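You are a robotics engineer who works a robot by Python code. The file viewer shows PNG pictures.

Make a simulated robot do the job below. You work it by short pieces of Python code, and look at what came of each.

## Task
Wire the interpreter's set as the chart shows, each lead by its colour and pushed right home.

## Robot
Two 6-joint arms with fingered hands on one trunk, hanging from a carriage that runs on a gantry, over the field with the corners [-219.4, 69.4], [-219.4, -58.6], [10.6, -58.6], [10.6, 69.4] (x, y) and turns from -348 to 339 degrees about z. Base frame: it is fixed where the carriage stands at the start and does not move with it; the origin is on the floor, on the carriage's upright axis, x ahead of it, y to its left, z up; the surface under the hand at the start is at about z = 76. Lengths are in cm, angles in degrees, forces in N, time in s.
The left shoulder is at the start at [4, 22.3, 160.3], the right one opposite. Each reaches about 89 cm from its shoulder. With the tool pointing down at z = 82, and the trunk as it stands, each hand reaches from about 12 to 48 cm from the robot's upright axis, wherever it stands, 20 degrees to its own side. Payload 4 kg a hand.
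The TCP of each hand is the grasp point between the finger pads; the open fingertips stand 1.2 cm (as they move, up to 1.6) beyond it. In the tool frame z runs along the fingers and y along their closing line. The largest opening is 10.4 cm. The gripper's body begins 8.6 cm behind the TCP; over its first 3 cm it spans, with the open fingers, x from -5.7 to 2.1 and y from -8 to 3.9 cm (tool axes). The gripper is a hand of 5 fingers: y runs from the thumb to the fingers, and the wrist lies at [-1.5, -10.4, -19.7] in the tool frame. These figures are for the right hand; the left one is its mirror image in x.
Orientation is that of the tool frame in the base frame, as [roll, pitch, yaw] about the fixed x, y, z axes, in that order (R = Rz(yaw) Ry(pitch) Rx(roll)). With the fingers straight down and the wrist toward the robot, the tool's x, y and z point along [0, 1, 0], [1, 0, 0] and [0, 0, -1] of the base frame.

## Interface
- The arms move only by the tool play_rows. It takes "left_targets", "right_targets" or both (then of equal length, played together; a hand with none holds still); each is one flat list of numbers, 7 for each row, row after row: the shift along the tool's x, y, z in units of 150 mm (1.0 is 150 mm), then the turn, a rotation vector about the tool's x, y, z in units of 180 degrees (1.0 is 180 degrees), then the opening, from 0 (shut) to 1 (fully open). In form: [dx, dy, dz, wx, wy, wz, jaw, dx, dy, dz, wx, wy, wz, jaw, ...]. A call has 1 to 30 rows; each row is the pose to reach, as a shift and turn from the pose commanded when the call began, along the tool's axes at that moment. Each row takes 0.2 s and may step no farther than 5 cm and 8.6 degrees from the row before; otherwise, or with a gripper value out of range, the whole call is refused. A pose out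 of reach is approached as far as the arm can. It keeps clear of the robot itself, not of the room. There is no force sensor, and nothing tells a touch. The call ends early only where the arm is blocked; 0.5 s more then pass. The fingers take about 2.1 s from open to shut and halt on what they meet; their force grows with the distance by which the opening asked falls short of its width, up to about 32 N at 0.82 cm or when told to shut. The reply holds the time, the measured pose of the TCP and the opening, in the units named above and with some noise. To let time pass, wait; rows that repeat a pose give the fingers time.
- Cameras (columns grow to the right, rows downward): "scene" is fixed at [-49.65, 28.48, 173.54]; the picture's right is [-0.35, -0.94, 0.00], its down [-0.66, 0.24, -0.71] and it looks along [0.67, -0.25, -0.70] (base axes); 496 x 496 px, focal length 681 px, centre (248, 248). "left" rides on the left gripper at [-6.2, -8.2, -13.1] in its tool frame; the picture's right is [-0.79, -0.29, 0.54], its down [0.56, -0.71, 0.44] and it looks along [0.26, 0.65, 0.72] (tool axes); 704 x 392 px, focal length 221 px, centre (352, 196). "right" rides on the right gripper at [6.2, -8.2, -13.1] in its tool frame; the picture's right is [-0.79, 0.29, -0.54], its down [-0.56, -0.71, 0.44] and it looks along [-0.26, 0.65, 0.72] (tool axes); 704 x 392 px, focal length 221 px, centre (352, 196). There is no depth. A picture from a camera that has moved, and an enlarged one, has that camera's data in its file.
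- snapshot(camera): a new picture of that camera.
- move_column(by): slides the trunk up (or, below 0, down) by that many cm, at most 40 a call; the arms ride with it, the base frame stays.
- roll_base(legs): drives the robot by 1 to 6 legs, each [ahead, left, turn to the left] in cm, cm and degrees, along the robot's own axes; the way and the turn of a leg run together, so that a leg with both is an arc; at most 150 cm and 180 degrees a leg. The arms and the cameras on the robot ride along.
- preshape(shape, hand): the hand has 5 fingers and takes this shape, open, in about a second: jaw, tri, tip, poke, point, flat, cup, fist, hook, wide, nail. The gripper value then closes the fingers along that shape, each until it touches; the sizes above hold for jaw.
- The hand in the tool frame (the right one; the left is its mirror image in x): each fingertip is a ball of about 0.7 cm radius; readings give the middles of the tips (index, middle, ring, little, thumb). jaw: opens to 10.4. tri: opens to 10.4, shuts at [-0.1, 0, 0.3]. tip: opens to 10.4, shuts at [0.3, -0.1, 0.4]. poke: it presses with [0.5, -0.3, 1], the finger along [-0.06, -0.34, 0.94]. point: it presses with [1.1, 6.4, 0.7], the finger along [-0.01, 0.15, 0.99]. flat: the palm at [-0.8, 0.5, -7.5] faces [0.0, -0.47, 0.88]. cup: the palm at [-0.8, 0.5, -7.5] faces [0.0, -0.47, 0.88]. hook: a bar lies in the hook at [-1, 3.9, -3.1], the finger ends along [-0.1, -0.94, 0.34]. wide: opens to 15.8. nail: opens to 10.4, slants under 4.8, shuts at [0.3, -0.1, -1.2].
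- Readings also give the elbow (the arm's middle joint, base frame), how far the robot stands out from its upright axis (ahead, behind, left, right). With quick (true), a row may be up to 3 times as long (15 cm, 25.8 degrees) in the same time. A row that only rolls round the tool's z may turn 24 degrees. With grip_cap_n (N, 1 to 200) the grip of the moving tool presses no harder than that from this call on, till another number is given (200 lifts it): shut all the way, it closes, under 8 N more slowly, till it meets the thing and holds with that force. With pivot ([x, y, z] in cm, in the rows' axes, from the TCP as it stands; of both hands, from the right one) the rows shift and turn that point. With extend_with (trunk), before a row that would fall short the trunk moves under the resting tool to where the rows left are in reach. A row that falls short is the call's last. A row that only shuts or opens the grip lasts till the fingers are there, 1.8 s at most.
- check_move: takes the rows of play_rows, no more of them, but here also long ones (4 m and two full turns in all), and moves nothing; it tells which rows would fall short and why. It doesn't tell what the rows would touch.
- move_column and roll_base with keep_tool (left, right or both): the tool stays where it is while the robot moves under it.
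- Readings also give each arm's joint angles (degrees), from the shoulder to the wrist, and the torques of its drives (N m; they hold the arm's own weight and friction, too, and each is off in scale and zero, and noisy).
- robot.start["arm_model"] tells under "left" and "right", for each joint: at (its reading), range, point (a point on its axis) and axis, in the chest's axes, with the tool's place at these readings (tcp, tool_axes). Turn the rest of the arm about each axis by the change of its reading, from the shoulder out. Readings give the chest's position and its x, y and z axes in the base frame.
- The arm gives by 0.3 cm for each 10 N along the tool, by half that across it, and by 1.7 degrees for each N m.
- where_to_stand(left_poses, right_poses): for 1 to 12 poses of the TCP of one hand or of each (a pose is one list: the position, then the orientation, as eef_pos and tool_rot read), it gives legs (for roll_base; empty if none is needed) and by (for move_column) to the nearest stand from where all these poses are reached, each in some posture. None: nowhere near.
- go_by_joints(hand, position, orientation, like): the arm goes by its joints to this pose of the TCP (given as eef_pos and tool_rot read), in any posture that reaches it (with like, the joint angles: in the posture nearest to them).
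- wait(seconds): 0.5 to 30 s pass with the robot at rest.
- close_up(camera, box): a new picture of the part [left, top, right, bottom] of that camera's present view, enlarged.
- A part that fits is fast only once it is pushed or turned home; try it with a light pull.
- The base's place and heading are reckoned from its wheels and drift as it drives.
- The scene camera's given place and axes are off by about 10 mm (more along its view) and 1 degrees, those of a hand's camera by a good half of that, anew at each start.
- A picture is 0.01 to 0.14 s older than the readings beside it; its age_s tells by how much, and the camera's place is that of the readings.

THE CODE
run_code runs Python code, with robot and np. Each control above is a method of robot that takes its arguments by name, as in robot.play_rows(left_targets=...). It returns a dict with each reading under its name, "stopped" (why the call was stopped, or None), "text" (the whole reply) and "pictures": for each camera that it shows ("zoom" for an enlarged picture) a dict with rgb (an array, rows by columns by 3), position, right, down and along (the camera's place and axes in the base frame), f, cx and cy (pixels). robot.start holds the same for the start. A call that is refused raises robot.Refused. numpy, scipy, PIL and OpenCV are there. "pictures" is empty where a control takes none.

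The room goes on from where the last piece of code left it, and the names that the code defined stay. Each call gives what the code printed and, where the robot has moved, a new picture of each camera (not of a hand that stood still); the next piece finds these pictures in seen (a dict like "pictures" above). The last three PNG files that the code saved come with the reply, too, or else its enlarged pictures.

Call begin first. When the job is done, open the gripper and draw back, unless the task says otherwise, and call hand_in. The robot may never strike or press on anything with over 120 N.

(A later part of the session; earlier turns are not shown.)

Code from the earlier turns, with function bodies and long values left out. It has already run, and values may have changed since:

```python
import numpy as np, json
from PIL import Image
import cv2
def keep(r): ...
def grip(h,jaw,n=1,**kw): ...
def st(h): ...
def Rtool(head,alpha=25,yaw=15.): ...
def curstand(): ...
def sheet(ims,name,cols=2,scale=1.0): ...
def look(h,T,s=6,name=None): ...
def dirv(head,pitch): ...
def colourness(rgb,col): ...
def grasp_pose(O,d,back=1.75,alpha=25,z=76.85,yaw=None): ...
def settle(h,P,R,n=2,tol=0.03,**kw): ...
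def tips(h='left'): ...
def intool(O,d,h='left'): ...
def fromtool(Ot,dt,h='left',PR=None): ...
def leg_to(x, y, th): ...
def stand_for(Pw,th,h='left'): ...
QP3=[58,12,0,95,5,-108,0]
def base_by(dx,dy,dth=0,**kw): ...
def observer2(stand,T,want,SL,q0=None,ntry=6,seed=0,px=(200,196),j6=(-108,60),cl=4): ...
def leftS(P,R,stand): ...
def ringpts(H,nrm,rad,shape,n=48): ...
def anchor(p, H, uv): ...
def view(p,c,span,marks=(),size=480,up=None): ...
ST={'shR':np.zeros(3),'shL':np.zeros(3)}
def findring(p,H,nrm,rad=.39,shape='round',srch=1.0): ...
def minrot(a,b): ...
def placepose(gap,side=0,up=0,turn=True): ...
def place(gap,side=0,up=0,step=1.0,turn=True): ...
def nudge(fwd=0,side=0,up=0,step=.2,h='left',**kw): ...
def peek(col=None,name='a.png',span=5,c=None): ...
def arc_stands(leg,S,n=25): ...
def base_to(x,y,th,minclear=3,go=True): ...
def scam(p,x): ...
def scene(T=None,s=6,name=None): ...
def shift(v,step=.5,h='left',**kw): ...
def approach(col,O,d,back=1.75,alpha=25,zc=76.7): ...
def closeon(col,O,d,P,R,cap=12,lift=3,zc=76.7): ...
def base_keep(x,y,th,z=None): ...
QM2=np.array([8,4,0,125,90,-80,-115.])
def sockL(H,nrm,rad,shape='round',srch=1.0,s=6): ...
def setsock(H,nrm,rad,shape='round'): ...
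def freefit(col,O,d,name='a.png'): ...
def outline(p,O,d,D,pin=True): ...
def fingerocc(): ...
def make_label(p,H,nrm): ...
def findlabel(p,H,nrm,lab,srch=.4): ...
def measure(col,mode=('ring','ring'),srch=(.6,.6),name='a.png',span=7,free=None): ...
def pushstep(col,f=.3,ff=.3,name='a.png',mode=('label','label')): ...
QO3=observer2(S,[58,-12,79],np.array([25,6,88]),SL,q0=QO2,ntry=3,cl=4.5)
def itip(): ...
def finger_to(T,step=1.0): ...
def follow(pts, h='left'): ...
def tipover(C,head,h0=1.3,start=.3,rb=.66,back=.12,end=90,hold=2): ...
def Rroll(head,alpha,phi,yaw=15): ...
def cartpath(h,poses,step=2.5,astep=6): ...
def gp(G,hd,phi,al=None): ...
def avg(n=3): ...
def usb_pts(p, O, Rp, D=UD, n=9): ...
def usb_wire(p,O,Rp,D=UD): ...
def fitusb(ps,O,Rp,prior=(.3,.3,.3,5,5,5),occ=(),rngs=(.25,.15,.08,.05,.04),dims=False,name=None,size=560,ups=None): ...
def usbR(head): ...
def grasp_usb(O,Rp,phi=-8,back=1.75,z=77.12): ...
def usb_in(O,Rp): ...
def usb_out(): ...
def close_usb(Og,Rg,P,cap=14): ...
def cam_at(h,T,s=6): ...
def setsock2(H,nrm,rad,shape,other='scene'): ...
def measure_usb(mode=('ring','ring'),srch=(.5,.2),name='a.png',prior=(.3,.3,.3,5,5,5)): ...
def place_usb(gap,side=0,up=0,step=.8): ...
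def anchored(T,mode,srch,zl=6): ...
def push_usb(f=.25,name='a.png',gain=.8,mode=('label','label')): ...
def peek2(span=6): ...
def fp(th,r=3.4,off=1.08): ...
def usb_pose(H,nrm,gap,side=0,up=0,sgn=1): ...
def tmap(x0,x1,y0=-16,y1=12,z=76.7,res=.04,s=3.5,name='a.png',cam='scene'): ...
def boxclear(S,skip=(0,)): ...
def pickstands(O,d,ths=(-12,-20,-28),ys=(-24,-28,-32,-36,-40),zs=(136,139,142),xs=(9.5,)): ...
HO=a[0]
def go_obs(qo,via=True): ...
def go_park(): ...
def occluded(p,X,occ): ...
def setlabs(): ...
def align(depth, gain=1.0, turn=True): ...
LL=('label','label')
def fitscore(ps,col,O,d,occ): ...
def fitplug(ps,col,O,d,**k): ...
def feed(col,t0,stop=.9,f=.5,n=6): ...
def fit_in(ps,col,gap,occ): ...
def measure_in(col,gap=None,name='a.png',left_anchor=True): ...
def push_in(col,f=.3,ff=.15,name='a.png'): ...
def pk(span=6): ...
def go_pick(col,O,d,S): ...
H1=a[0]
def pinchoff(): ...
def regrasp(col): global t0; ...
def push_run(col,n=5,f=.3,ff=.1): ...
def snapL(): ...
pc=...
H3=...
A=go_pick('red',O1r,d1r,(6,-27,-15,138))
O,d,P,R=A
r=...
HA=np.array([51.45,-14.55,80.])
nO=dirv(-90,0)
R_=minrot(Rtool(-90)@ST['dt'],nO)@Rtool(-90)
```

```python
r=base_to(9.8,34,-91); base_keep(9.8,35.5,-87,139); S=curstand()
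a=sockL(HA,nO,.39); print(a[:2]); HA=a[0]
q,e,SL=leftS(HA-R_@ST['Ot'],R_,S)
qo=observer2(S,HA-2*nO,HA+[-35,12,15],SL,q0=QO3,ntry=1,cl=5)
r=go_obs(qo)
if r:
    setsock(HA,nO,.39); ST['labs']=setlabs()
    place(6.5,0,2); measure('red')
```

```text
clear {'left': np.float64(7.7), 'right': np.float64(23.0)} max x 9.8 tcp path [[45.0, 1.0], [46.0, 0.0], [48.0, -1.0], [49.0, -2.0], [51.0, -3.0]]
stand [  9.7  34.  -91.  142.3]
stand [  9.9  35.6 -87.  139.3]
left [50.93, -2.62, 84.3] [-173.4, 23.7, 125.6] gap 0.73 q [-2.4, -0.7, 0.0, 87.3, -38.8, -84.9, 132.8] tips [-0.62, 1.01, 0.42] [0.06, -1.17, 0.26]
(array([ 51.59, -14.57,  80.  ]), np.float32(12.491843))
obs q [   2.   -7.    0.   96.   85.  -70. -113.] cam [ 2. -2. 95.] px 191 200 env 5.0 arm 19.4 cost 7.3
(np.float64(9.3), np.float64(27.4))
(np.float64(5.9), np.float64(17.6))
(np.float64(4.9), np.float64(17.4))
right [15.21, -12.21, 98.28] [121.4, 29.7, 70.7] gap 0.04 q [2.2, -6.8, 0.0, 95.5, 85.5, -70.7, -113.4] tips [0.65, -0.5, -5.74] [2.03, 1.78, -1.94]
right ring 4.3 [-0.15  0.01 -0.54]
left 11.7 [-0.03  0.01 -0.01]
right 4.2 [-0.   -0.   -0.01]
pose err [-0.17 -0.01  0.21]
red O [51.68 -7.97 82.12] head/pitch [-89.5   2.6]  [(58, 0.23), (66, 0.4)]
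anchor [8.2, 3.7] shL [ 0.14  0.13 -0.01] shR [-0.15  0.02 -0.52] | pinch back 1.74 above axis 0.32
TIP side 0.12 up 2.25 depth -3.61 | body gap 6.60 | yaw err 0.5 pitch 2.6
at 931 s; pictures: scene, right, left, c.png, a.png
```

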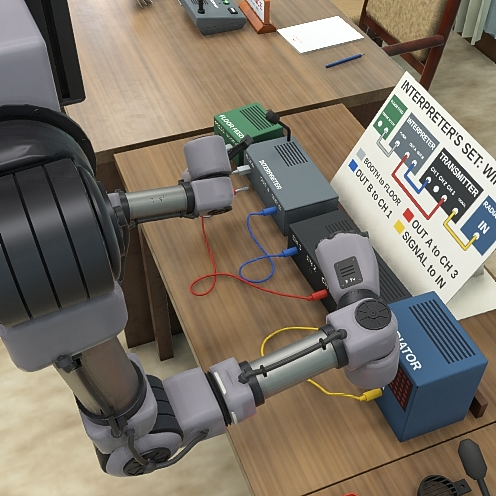

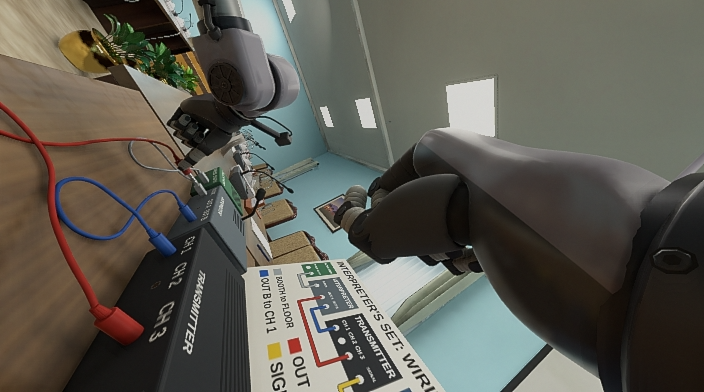

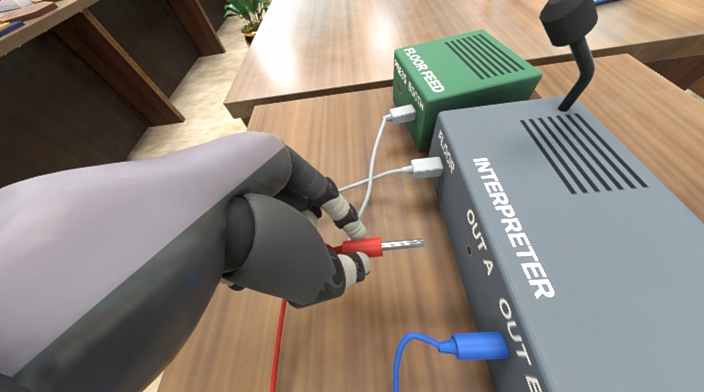

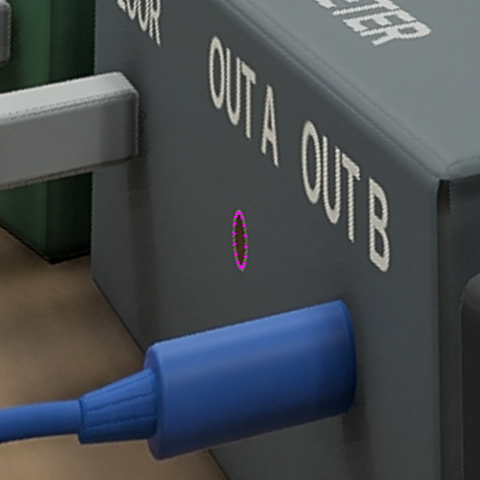

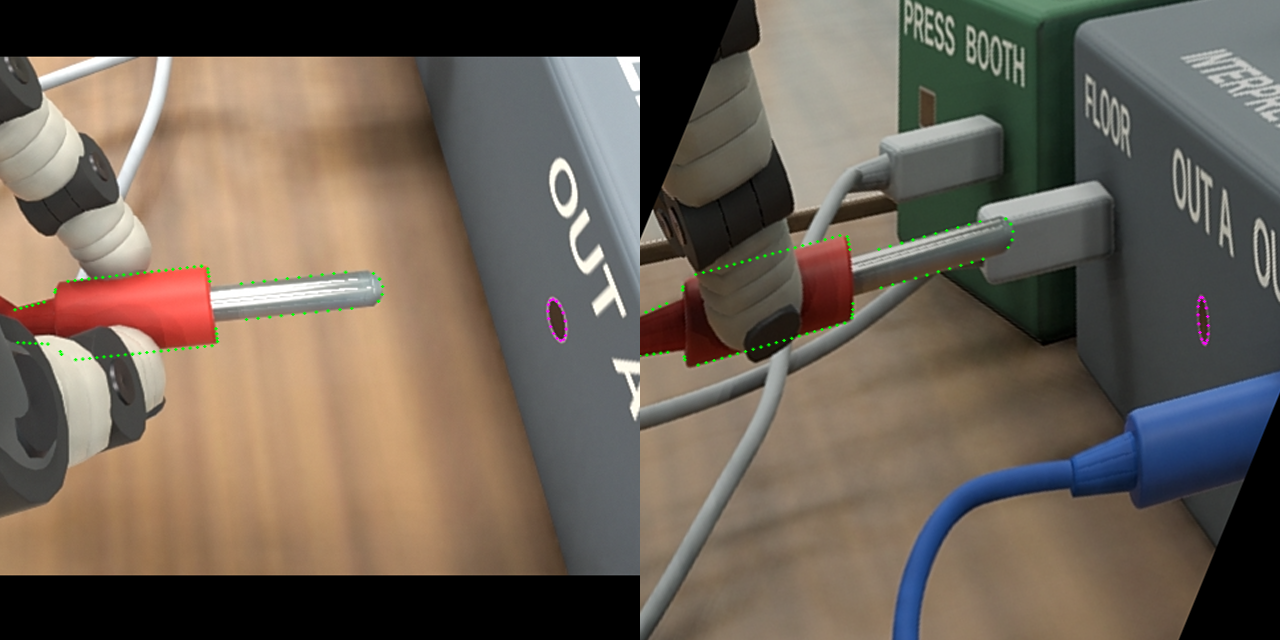

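```python
place(4.3,0,0,step=.7); measure('red',('ring','label'),(.6,.8),name='b.png'); L=setlabs(); ST['labs']=L
align(-.6,.6); measure('red',LL,(.4,.8)); e1=ST['e'].copy()
nudge(.3,-.5*e1[1],-.7*e1[2],step=.1); measure('red',LL,(.4,.8)); print(e1,ST['e'])
```

```text
pose err [0.07 0.03 0.01]
red O [ 51.48 -10.29  80.02] head/pitch [-91.    0.1]  [(57, 0.34), (57, 0.5)]
anchor [9.3, 52.1] shL [ 0.04  0.06 -0.03] shR [-0.16 -0.04 -0.53] | pinch back 1.75 above axis 0.33
TIP side -0.16 up 0.03 depth -1.28 | body gap 4.28 | yaw err -1.0 pitch 0.1
left 8.7 [-0. -0. -0.]
right 3.1 [ 0.   -0.    0.01]
red O [ 51.64 -11.04  80.04] head/pitch [-87.7   0.7]  [(54, 0.4), (56, 0.54)]
anchor [82.6, 49.5] shL [-0.03 -0.01 -0.04] shR [-0.16 -0.04 -0.51] | pinch back 1.76 above axis 0.30
TIP side 0.17 up 0.08 depth -0.53 | body gap 3.53 | yaw err 2.3 pitch 0.7
asked 0.30 -0.09 -0.05 moved 0.26 -0.37 -0.06 dtorque [ 0.5  0.3 -0.5 -0.3  0.  -0.  -0.1] tips [-0.61, 1.14, 0.41] [0.01, -1.13, 0.32]
red O [ 51.52 -11.29  79.97] head/pitch [-89.2   0.5]  [(56, 0.38), (57, 0.7)]
anchor [88.4, 59.5] shL [ 0.22 -0.02  0.06] shR [-0.16 -0.04 -0.51] | pinch back 1.74 above axis 0.40
TIP side -0.03 up -0.00 depth -0.28 | body gap 3.28 | yaw err 0.8 pitch 0.5
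[-0.53  0.17  0.08] [-0.28 -0.03 -0.  ]
at 937 s; pictures: scene, left, b.png, a.png
```

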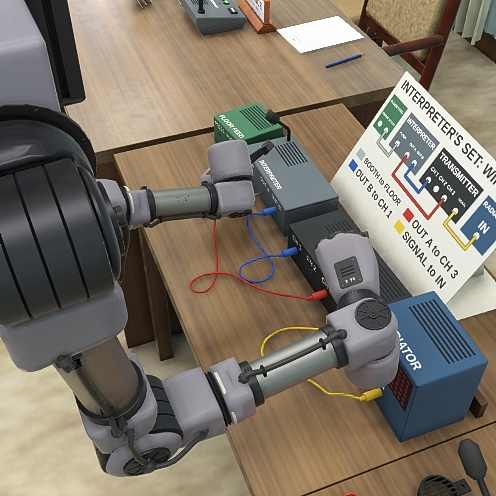

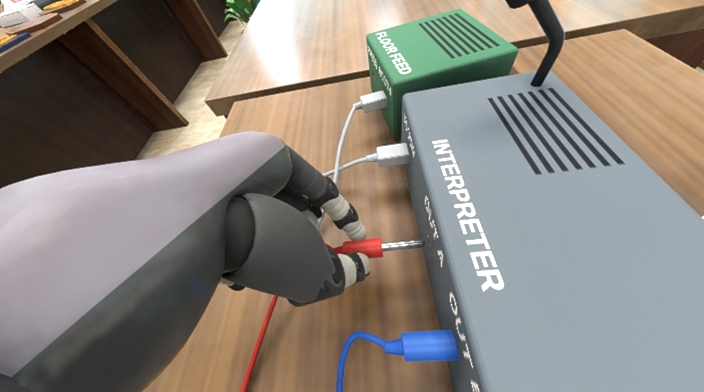

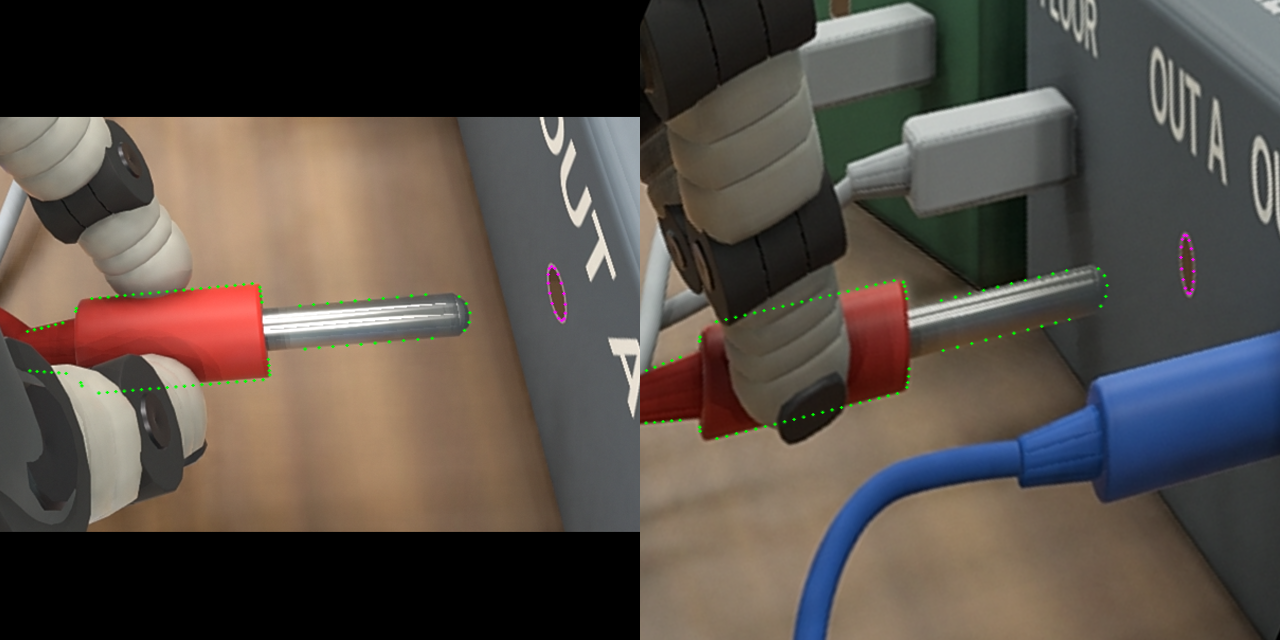

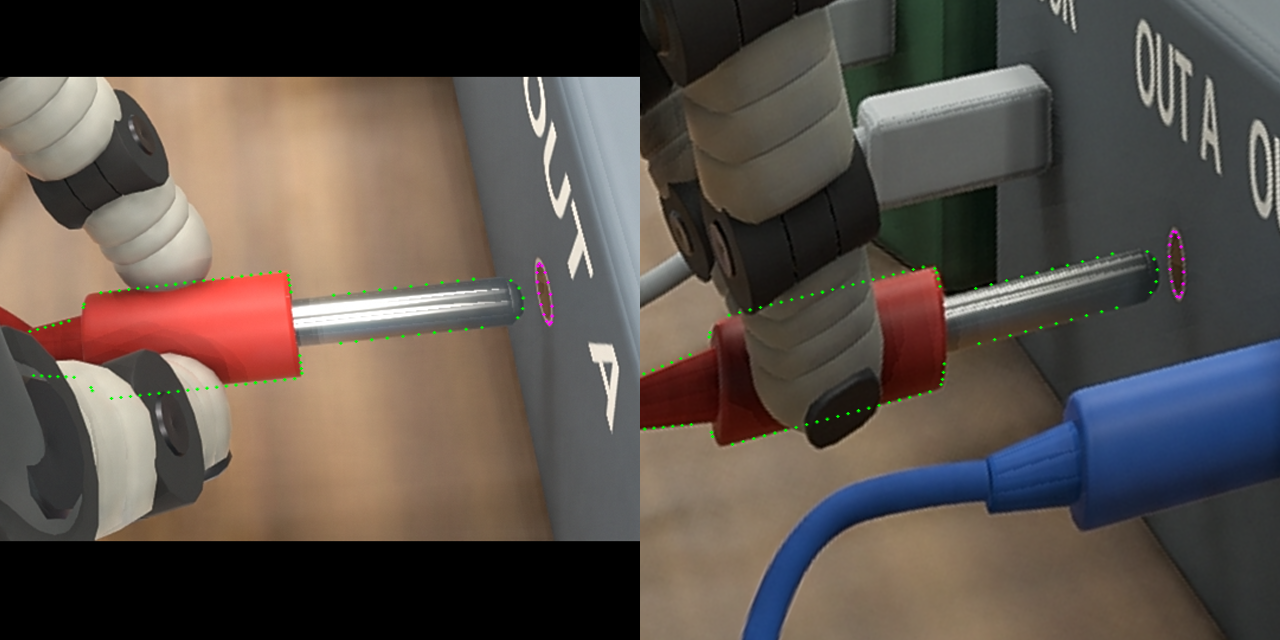

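```python
t0=avg(2)[0]
nudge(.62,.04,0,step=.08); measure('red',LL,(.4,.8),name='b.png'); print(avg(1)[0]-t0)
if ST['e'][0]>.22: feed('red',t0,stop=1.6,f=.45)
```

```text
asked 0.62 0.04 0.00 moved 0.73 0.25 0.04 dtorque [ 0.4 -0.2  0.  -0.3 -0.2  0.  -0. ] tips [-0.61, 1.14, 0.41] [0.01, -1.13, 0.32]
red O [ 51.52 -11.94  79.97] head/pitch [-89.1   1. ]  [(50, 0.38), (57, 0.8)]
anchor [77.1, 55.0] shL [-0.02  0.06 -0.04] shR [-0.16 -0.04 -0.51] | pinch back 1.74 above axis 0.36
TIP side -0.03 up 0.02 depth 0.36 | body gap 2.64 | yaw err 0.9 pitch 1.0
[-0.2 -0.1  0.2  0.1 -0.1  0.   0. ]
asked 0.45 0.04 0.06 moved 0.49 -0.06 -0.02 dtorque [ 0.8  0.5 -0.4 -0.2 -0.  -0.  -0.1] tips [-0.61, 1.14, 0.41] [0.14, -1.13, 0.31]
red O [ 51.62 -12.32  80.01] head/pitch [-89.7   0.4]  [(46, 0.32), (52, 0.71)]
anchor [69.5, 54.7] shL [0.17 0.16 0.01] shR [-0.15  0.02 -0.52] | pinch back 1.80 above axis 0.32
TIP side 0.05 up 0.03 depth 0.76 | body gap 2.24 | yaw err 0.3 pitch 0.4
load [ 0.3 -0.2 -0.3 -0.1 -0.1 -0.1 -0.1]
asked 0.45 0.01 0.02 moved 0.27 0.12 0.07 dtorque [ 1.1  0.7  0.2  0.7 -0.   0.4  0.2] tips [-0.61, 1.22, 0.4] [-0.03, -1.03, 0.24]
red O [ 51.6  -12.67  80.02] head/pitch [-90.7   0.1]  [(39, 0.31), (50, 0.38)]
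anchor [55.7, 43.7] shL [ 0.01  0.05 -0.04] shR [-0.14  0.03 -0.52] | pinch back 1.67 above axis 0.36
TIP side -0.03 up 0.03 depth 1.10 | body gap 1.90 | yaw err -0.7 pitch 0.1
load [ 1.3  0.   0.  -0.3 -0.1  0.3  0. ]
asked 0.30 -0.03 0.01 moved 0.21 -0.00 -0.03 dtorque [ 2.  -0.   0.1  1.2  0.   0.5  0. ] tips [-0.61, 1.01, 0.42] [0.05, -1.03, 0.24]
red O [ 51.67 -12.78  80.  ] head/pitch [-90.9  -0.1]  [(37, 0.48), (52, 0.41)]
anchor [51.9, 52.9] shL [ 0.08  0.09 -0.01] shR [-0.18 -0.03 -0.61] | pinch back 1.63 above axis 0.43
TIP side 0.04 up -0.00 depth 1.21 | body gap 1.79 | yaw err -0.9 pitch -0.1
load [ 3.1 -0.9  0.1  0.3  0.   0.7  0. ]
at 947 s; pictures: scene, left, b.png, a.png
```

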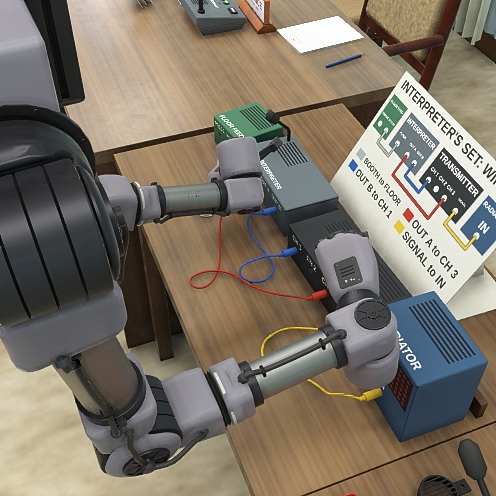

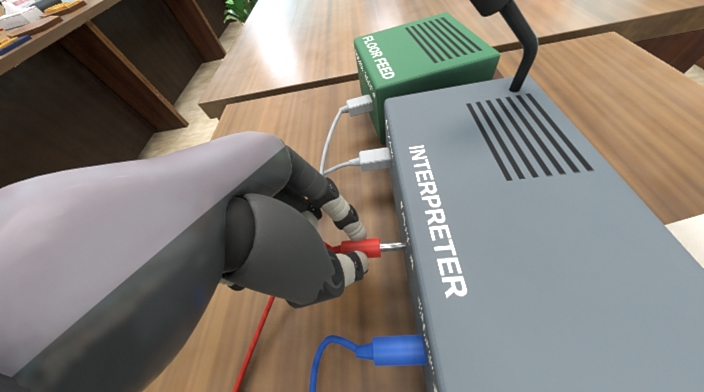

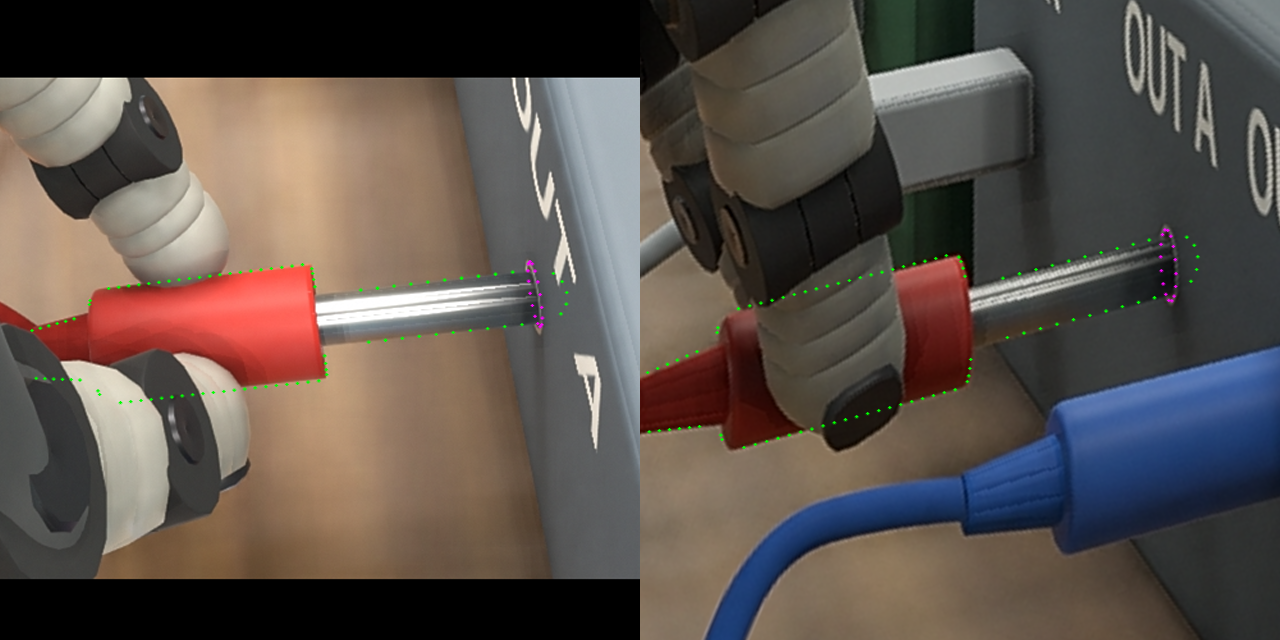

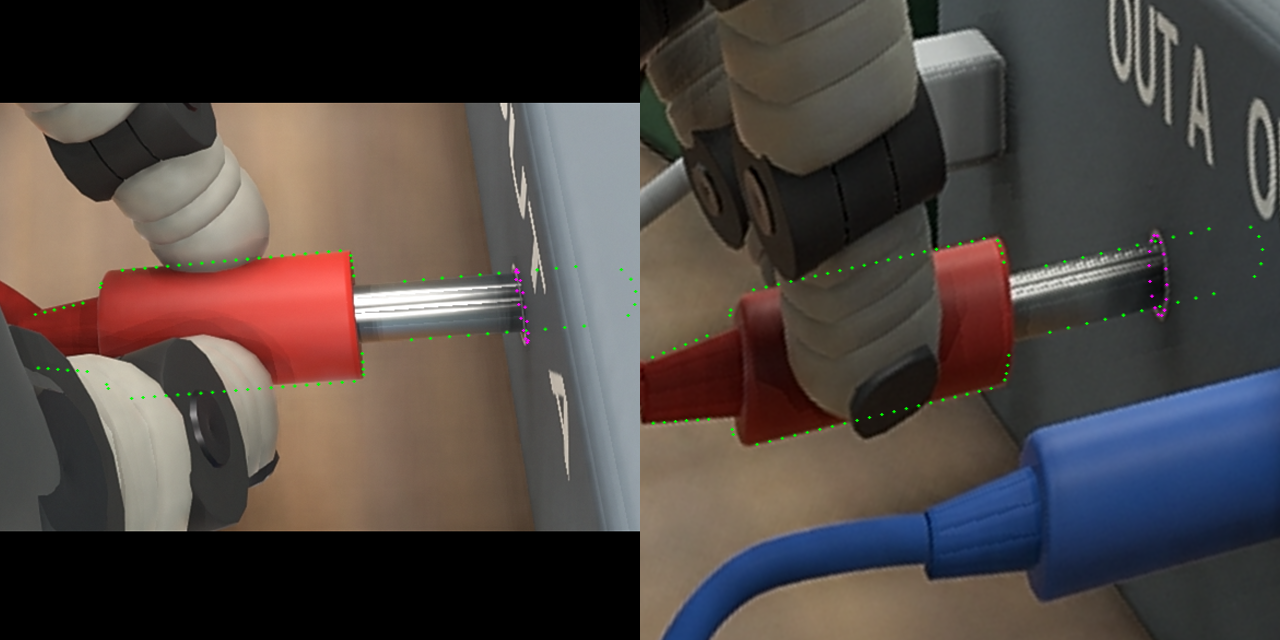

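```python
for i in range(3):
    if ST['e'][0]>1.45: break
    push_in('red',.25,0.0,'b.png')
    if pinchoff()[2]>.6: break
print(ST['e'],pinchoff())
if ST['e'][0]>1.35: regrasp('red')
```

```text
asked 0.25 -0.04 -0.00 moved 0.30 0.02 -0.04 dtorque [-0.2  0.2 -0.1  0.   0.1 -0.3 -0.1] tips [-0.61, 1.01, 0.42] [0.14, -0.99, 0.22]
IN gap 1.38 yaw -0.6 pitch 0.4 | pinch back 1.64 side -0.00 above axis 0.42 anchor [46.1, 42.5] shL [ 0.02  0.03 -0.03]
   load [ 2.4 -0.8  0.4  0.5  0.   0.5  0. ]
[1.62 0.   0.  ] (np.float64(1.6293181337543488), np.float64(-0.0037444849463950797), np.float64(0.42255096807078346))
asked -0.30 0.00 -0.10 moved -0.20 0.00 -0.08 dtorque [-3.5  1.  -0.3 -1.5  0.2 -1.  -0.2] tips [-0.57, 1.0, 0.41] [-0.11, -1.18, 0.29]
IN gap 1.37 yaw 0.2 pitch 1.9 | pinch back 1.89 side 0.01 above axis 0.48 anchor [54.8, 45.9] shL [ 0.07 -0.16  0.  ]
asked 0.09 -0.01 -0.48 moved 0.21 -0.02 -0.60 dtorque [-0.  -0.4 -0.3  0.2  0.1  0.  -0. ] tips [-0.75, 1.84, 0.34] [0.06, -1.9, 0.32]
IN gap 1.38 yaw 0.5 pitch 1.6 | pinch back 1.82 side 0.00 above axis -0.16 anchor [47.4, 50.5] shL [ 0.06 -0.04 -0.01]
[11.3  1.6  0.   6.6 -1.4  0.   0.1]
left [51.46, -10.93, 79.91] [-173.8, 22.4, 108.7] gap 0.68 q [8.3, 1.6, 0.0, 66.4, -37.4, -67.3, 124.4] tips [-0.6, 1.12, 0.37] [0.12, -1.16, 0.29]
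IN gap 1.39 yaw -0.1 pitch 0.5 | pinch back 1.82 side -0.04 above axis -0.27 anchor [52.9, 51.3] shL [ 0.09 -0.03 -0.01]
load [-0.3 -0.4 -0.  -0.2  0.   0.1  0. ]
at 958 s; pictures: scene, left, b.png, c.png, a.png
```

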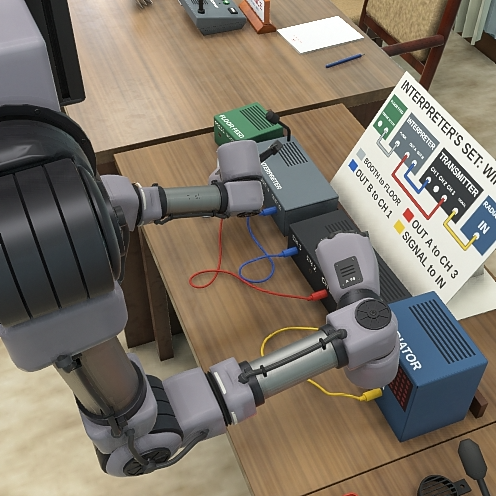

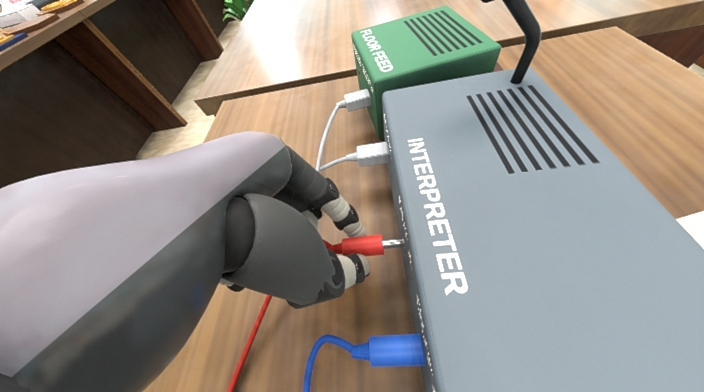

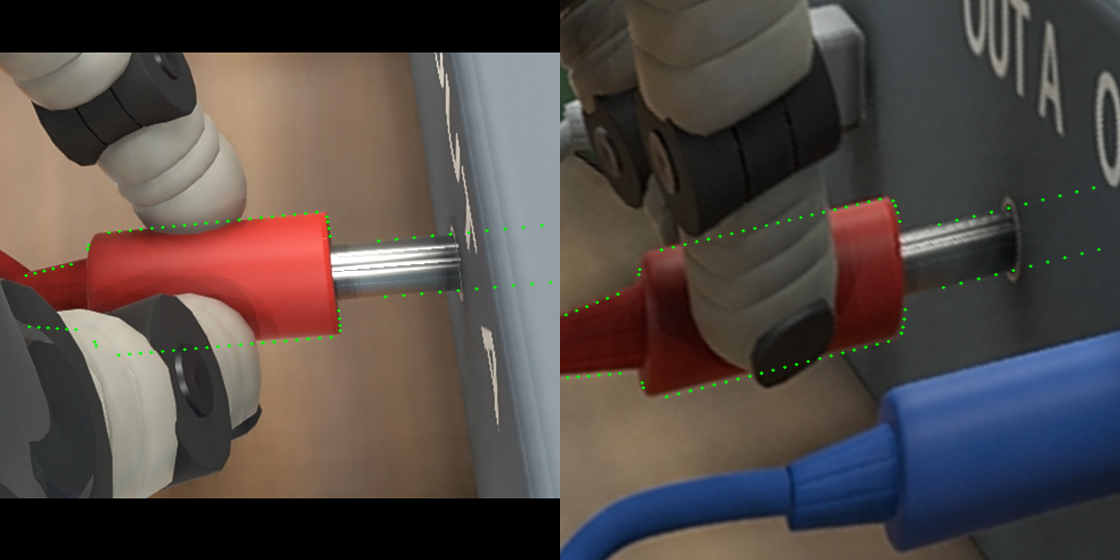

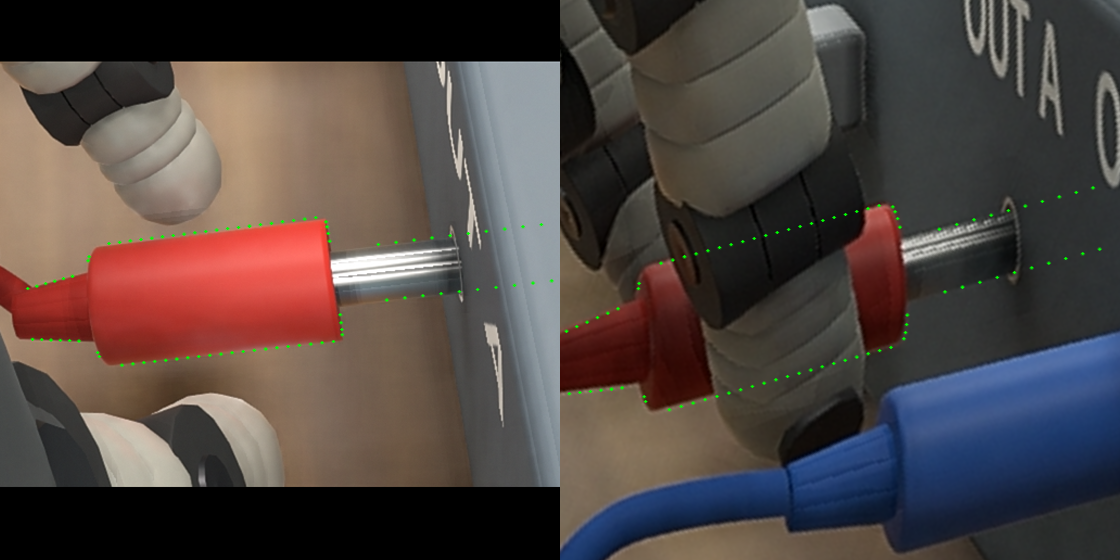

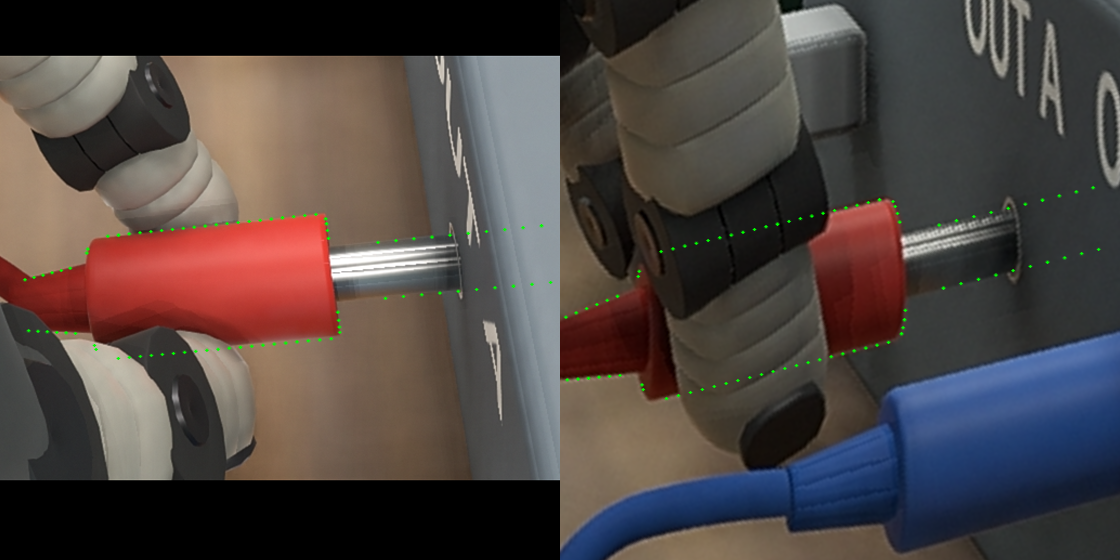

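```python
push_run('red',6,.3,.15)
```

```text
asked 0.30 -0.00 0.07 moved 0.15 -0.04 0.04 dtorque [ 2.2  0.5 -0.1  0.8 -0.1  0.6  0. ] tips [-0.59, 1.0, 0.3] [0.11, -1.09, 0.29]
IN gap 1.32 yaw -0.8 pitch -0.5 | pinch back 1.82 side 0.00 above axis -0.26 anchor [53.6, 43.0] shL [ 0.06  0.   -0.04]
   load [ 1.5 -0.2 -0.2  1.  -0.1  0.6  0. ]
asked 0.30 -0.04 0.02 moved 0.19 0.01 -0.04 dtorque [ 2.  -0.6  0.1  0.7  0.   0.3  0. ] tips [-0.59, 1.0, 0.3] [0.08, -0.93, 0.23]
IN gap 1.17 yaw -0.8 pitch -0.3 | pinch back 1.78 side 0.00 above axis -0.28 anchor [46.3, 45.8] shL [ 0.05  0.01 -0.04]
   load [ 2.6 -0.9 -0.1  1.3 -0.2  1.1  0. ]
asked 0.30 -0.04 0.03 moved 0.20 -0.03 -0.02 dtorque [ 2.5 -0.3 -0.3  0.9 -0.2  0.5  0.1] tips [-0.59, 1.0, 0.3] [0.08, -0.93, 0.23]
IN gap 1.09 yaw -0.1 pitch -1.0 | pinch back 1.78 side 0.02 above axis -0.37 anchor [42.8] shL [ 0.08  0.13 -0.04]
   load [ 5.2 -1.2 -0.1  2.2 -0.3  1.7  0.1]
asked 0.30 -0.01 -0.00 moved -0.05 0.08 0.00 dtorque [ 0.4 -0.2  0.1  0.4 -0.1  0.2  0.1] tips [-0.59, 1.0, 0.3] [0.08, -0.93, 0.23]
IN gap 1.00 yaw -0.3 pitch -0.2 | pinch back 1.76 side 0.01 above axis -0.34 anchor [21.7, 43.6] shL [ 0.01 -0.03 -0.04]
   load [ 6.6 -0.9  0.2  2.6 -0.4  2.1  0.2]
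asked 0.30 -0.01 0.04 moved 0.43 -0.12 -0.05 dtorque [-0.7 -0.3 -0.4 -0.6  0.1 -0.3 -0. ] tips [-0.59, 1.0, 0.3] [0.0, -0.95, 0.22]
IN gap 0.56 yaw 0.6 pitch -0.2 | pinch back 1.76 side 0.03 above axis -0.38 anchor [39.8] shL [ 0.09  0.01 -0.04]
   load [ 5.7 -1.6 -0.2  2.2 -0.3  1.8  0.1]
asked 0.30 0.03 0.04 moved 0.35 -0.04 0.15 dtorque [ 0.6  0.3  0.2  0.2 -0.1  0.1  0. ] tips [-0.59, 1.0, 0.3] [0.0, -0.95, 0.22]
IN gap 0.19 yaw 0.6 pitch -0.6 | pinch back 1.75 side -0.03 above axis -0.24 anchor [40.2] shL [ 0.09  0.01 -0.04]
   load [ 6.3 -0.9 -0.3  2.7 -0.4  1.8  0.2]
at 969 s; pictures: scene, left, a.png
```

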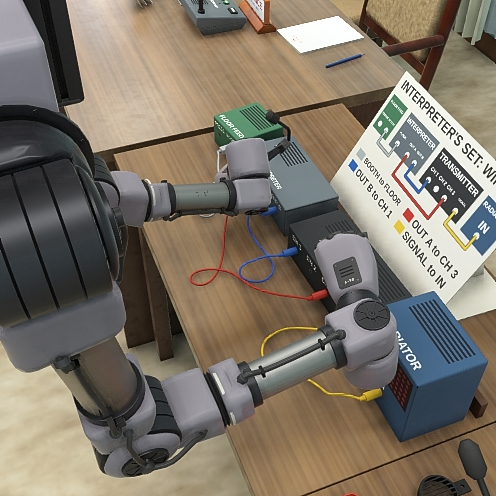

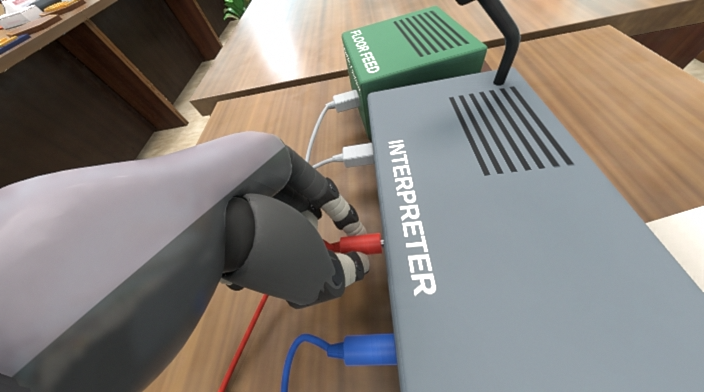

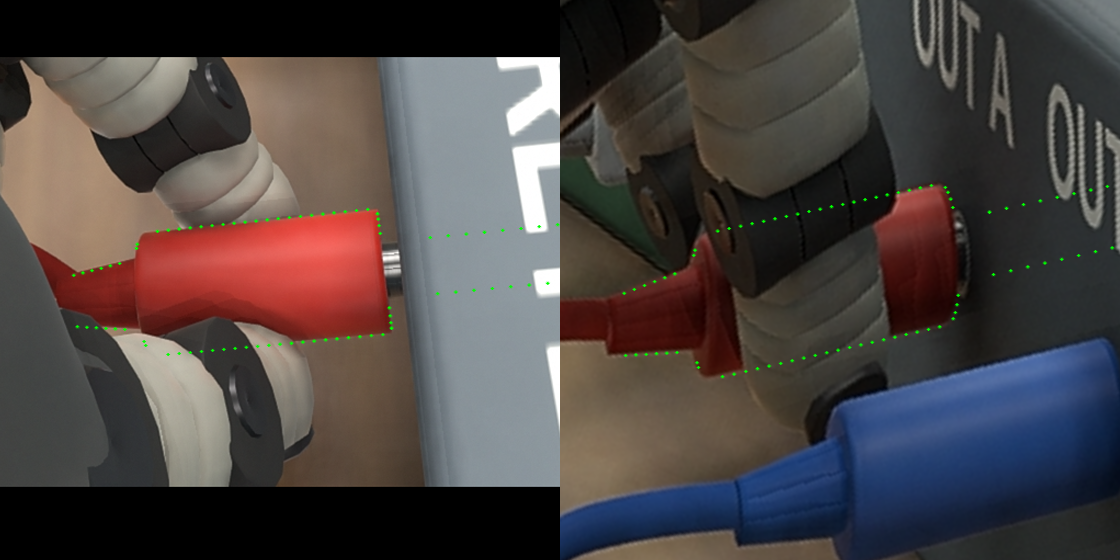

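```python
ims=[]
for f,u in ((.3,0.02),(.25,.04),(.2,.04)):
    nudge(f,0.01,u,step=.1); print('load',avg(1)[0]-t0); ims+=pk()
sheet(ims[0::2]+ims[1::2],'a.png',3)
```

```text
asked 0.30 0.01 0.02 moved 0.09 0.17 -0.14 dtorque [ 0.9 -0.4  0.  -0.  -0.   0.1 -0.1] tips [-0.59, 1.0, 0.3] [0.0, -0.95, 0.22]
load [ 7.1 -0.9  0.2  3.1 -0.5  2.1  0.2]
asked 0.25 0.01 0.04 moved 0.15 -0.13 0.02 dtorque [ 1.2 -1.  -0.2  0.1  0.   0.2 -0. ] tips [-0.59, 1.0, 0.3] [0.08, -0.96, 0.28]
load [ 7.8 -1.1  0.2  3.1 -0.5  2.3  0.2]
asked 0.20 0.01 0.04 moved 0.02 0.05 -0.02 dtorque [ 2.   0.3 -0.3  0.9 -0.   0.2 -0.1] tips [-0.59, 1.0, 0.3] [0.08, -0.96, 0.28]
load [ 9.4 -1.3 -0.3  4.1 -0.6  2.8  0.2]
at 973 s; pictures: scene, left, a.png
```

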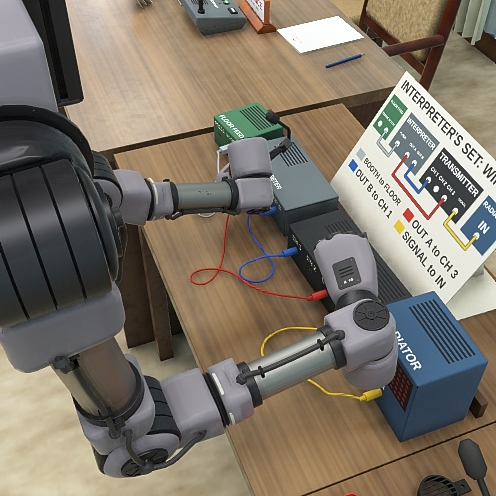

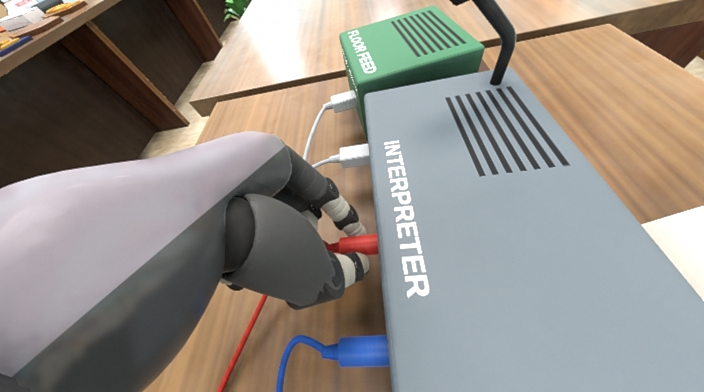

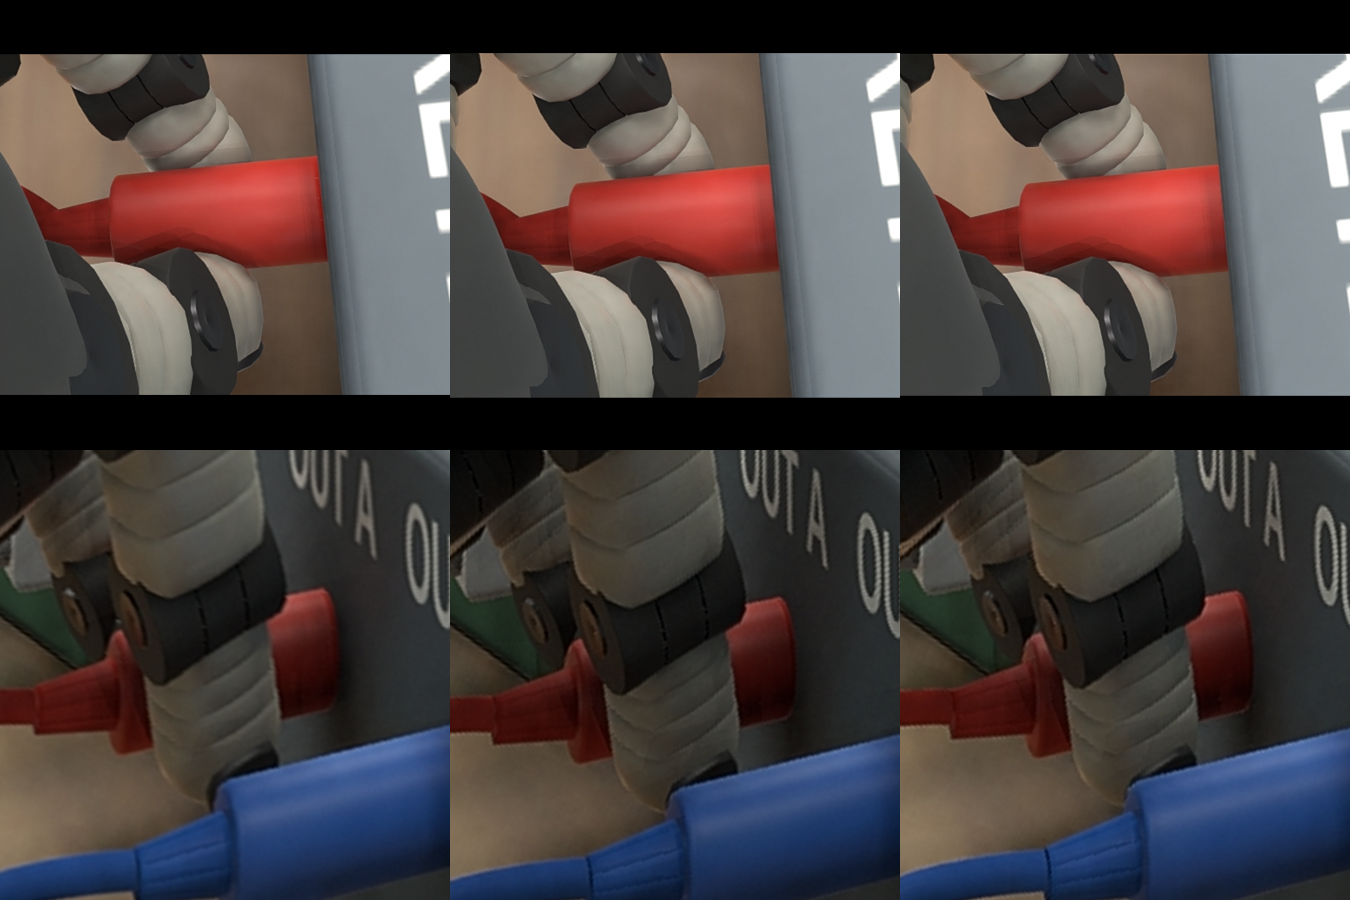

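```python
nudge(-1.1,0.03,-.2,step=.15); print(avg(2)[0]-t0); ims=pk()
nudge(-.35,0,-.06,step=.1); print(avg(2)[0]-t0); ims+=pk()
nudge(.35,0,.06); grip('left',.24,2); nudge(-.5,0,2.2,step=.5); ims+=pk(); nudge(-1,0,6,step=1.2); ims+=pk()
sheet(ims[0::2]+ims[1::2],'a.png',4)
```

```text
asked -1.10 0.03 -0.20 moved -0.26 0.03 0.13 dtorque [-6.2  0.5  0.2 -2.1  0.2 -2.4 -0.2] tips [-0.59, 1.0, 0.3] [-0.07, -1.18, 0.24]
[ 3.7 -0.5 -0.3  1.9 -0.6  0.4  0.1]
asked -0.35 0.00 -0.06 moved -0.06 0.00 0.01 dtorque [-3.3  0.2  0.3 -0.4  0.2 -0.7 -0.1] tips [-0.59, 1.0, 0.3] [-0.02, -1.11, 0.28]
[ 0.9  0.  -0.1  1.2 -0.6 -0.4  0. ]
asked 0.35 0.00 0.06 moved 0.05 -0.00 0.01 dtorque [ 2.9 -0.8 -0.3  0.5 -0.2  0.8  0.2] tips [-0.59, 1.0, 0.3] [-0.02, -1.11, 0.28]
asked -0.50 0.00 2.20 moved -0.56 -0.03 2.26 dtorque [ 0.1  0.3  0.1  0.2  0.   0.  -0. ] tips [-0.71, 1.99, 0.35] [0.03, -2.04, 0.27]
asked -1.00 0.00 6.00 moved -0.94 -0.11 5.91 dtorque [-0.1 -0.2 -0.2  0.4 -0.1  0.1 -0. ] tips [-0.71, 1.99, 0.35] [0.03, -2.04, 0.27]
at 984 s; pictures: scene, left, a.png
```

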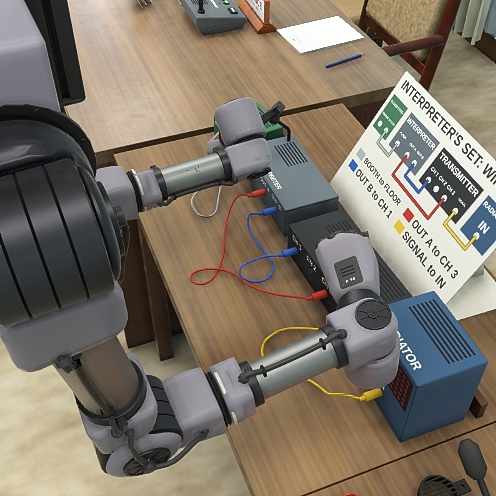

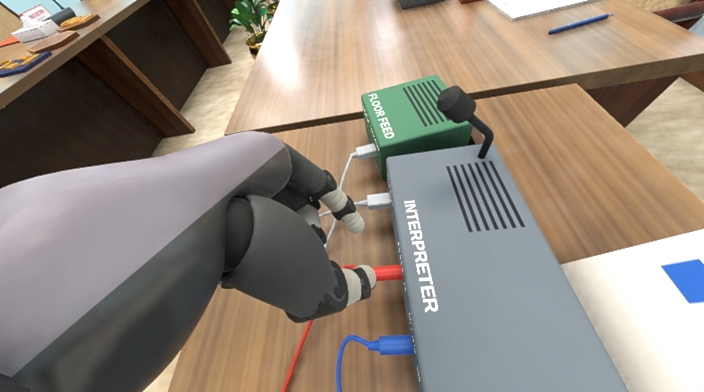

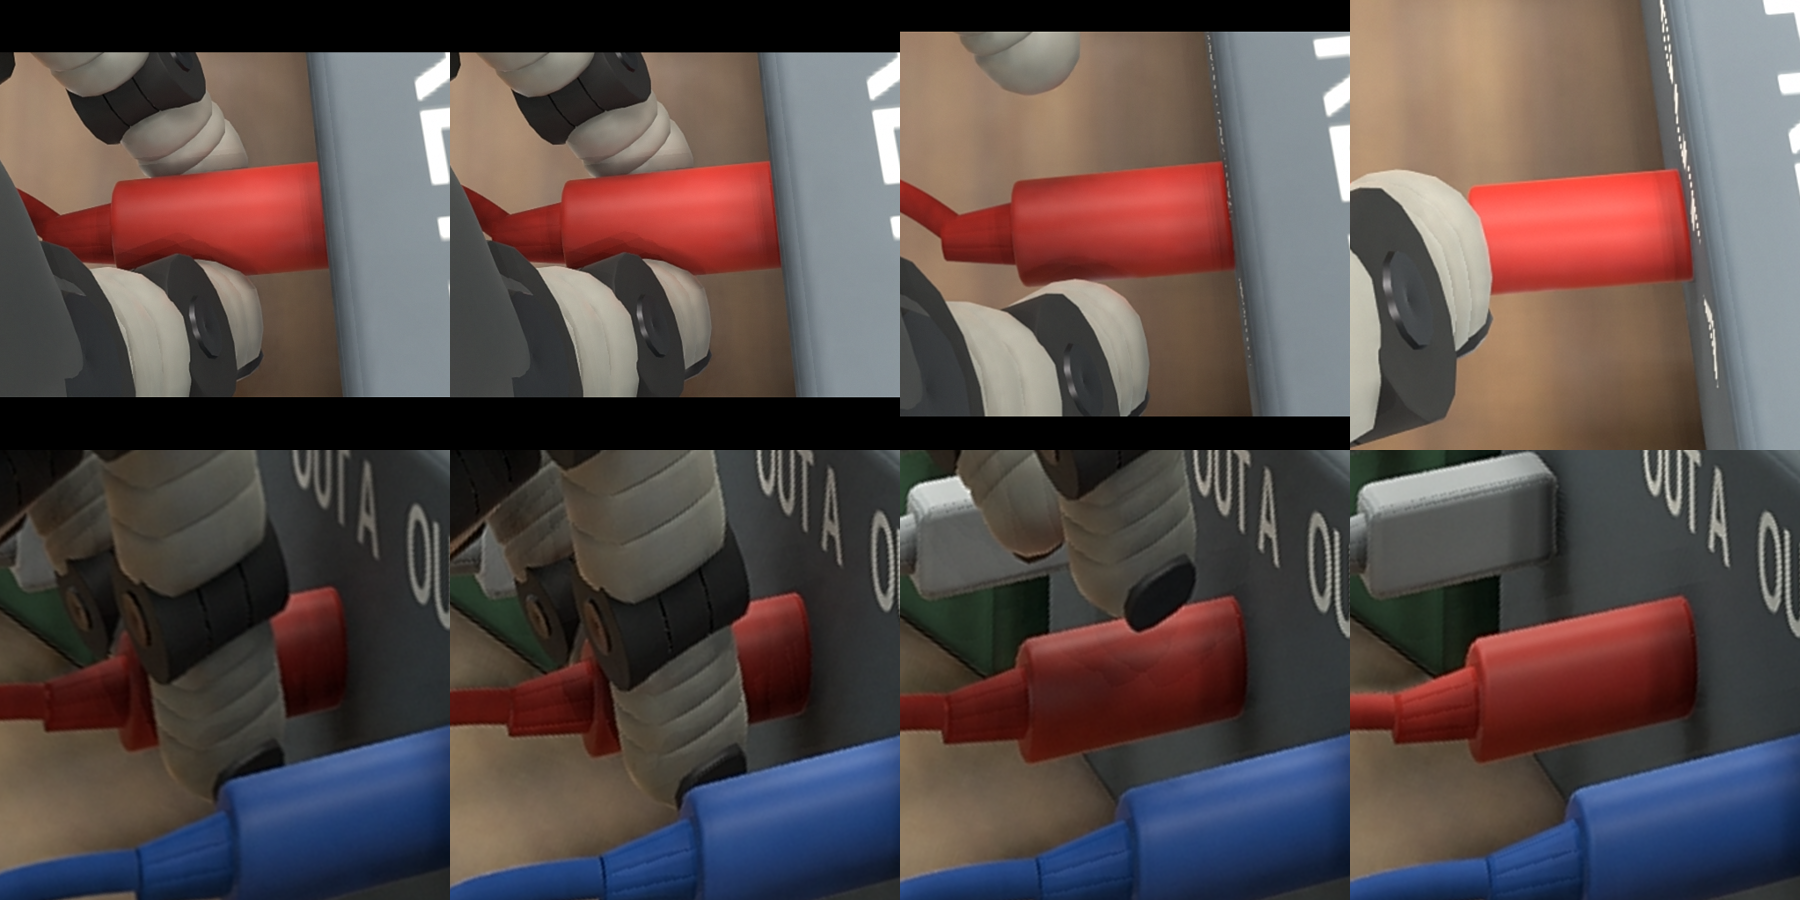

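```python
r=go_park()
SOCK={'BOOTH':(np.array([68.8,-13.57,80]),-81.3),'FLOOR':(np.array([60,-14.55,80]),-90),'OUT A':(HA,-90),'OUT B':(HO,-90),'CH 1':(H1,-88),'CH 3':(H3,-88),'SIGNAL':(np.array([13.15,-14.4,80]),-88),'IN':(np.array([-.87,-13,80]),-90)}
def shot_sock(k):
    H,hd=SOCK[k];n=dirv(hd,0);p=look('left',H-1*n,6);im=view(p,H-1*n,6.5,size=420).copy();cv2.putText(im,k,(8,24),0,.8,(255,255,0),2);return im
ims={}
shift([4,0,5],1.5)
for k in ('BOOTH','FLOOR'): ims[k]=shot_sock(k)
shift([-5,0,0],1.5)
for k in ('OUT A','OUT B'): ims[k]=shot_sock(k)
keep(robot.move_column(by=4)); S=curstand(); st('left')
r=base_to(S[0]-21,S[1]+.5,S[2])
if r:
    for k in ('CH 1','CH 3'): ims[k]=shot_sock(k)
    r=base_to(S[0]-42,S[1]+1.0,S[2])
if r:
    for k in ('SIGNAL','IN'): ims[k]=shot_sock(k)
sheet(list(ims.values()),'a.png',4)
```

```text
(np.float64(5.0), np.float64(19.0))
(np.float64(6.2), np.float64(18.8))
(np.float64(9.4), np.float64(26.4))
right [-23.37, -29.62, 132.68] [172.0, 4.1, -2.7] gap 0.04 q [58.5, 11.6, 0.0, 94.4, 4.5, -108.1, -0.2] tips [0.65, -0.5, -5.74] [2.03, 1.78, -1.94]
shift asked [4 0 5] moved [ 4.11 -0.07  4.9 ]
shift asked [-5  0  0] moved [-4.99  0.11  0.24]
left [50.4, -11.13, 97.29] [-173.7, 22.3, 108.9] gap 2.51 q [8.1, 0.2, 0.0, 93.3, -35.4, -89.2, 108.6] tips [-0.71, 1.99, 0.35] [0.03, -2.04, 0.27]
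clear {'left': np.float64(11.0), 'right': np.float64(23.0)} max x 9.8 tcp path [[50.0, -11.0], [45.0, -11.0], [40.0, -11.0], [35.0, -11.0], [29.0, -11.0]]
stand [-11.   36.1 -87.1 142.7]
clear {'left': np.float64(6.9), 'right': np.float64(23.4)} max x -11.0 tcp path [[29.0, -11.0], [24.0, -10.0], [19.0, -10.0], [14.0, -10.0], [8.0, -10.0]]
stand [-32.1  36.4 -87.  142.8]
at 1000 s; pictures: scene, right, left, a.png
```

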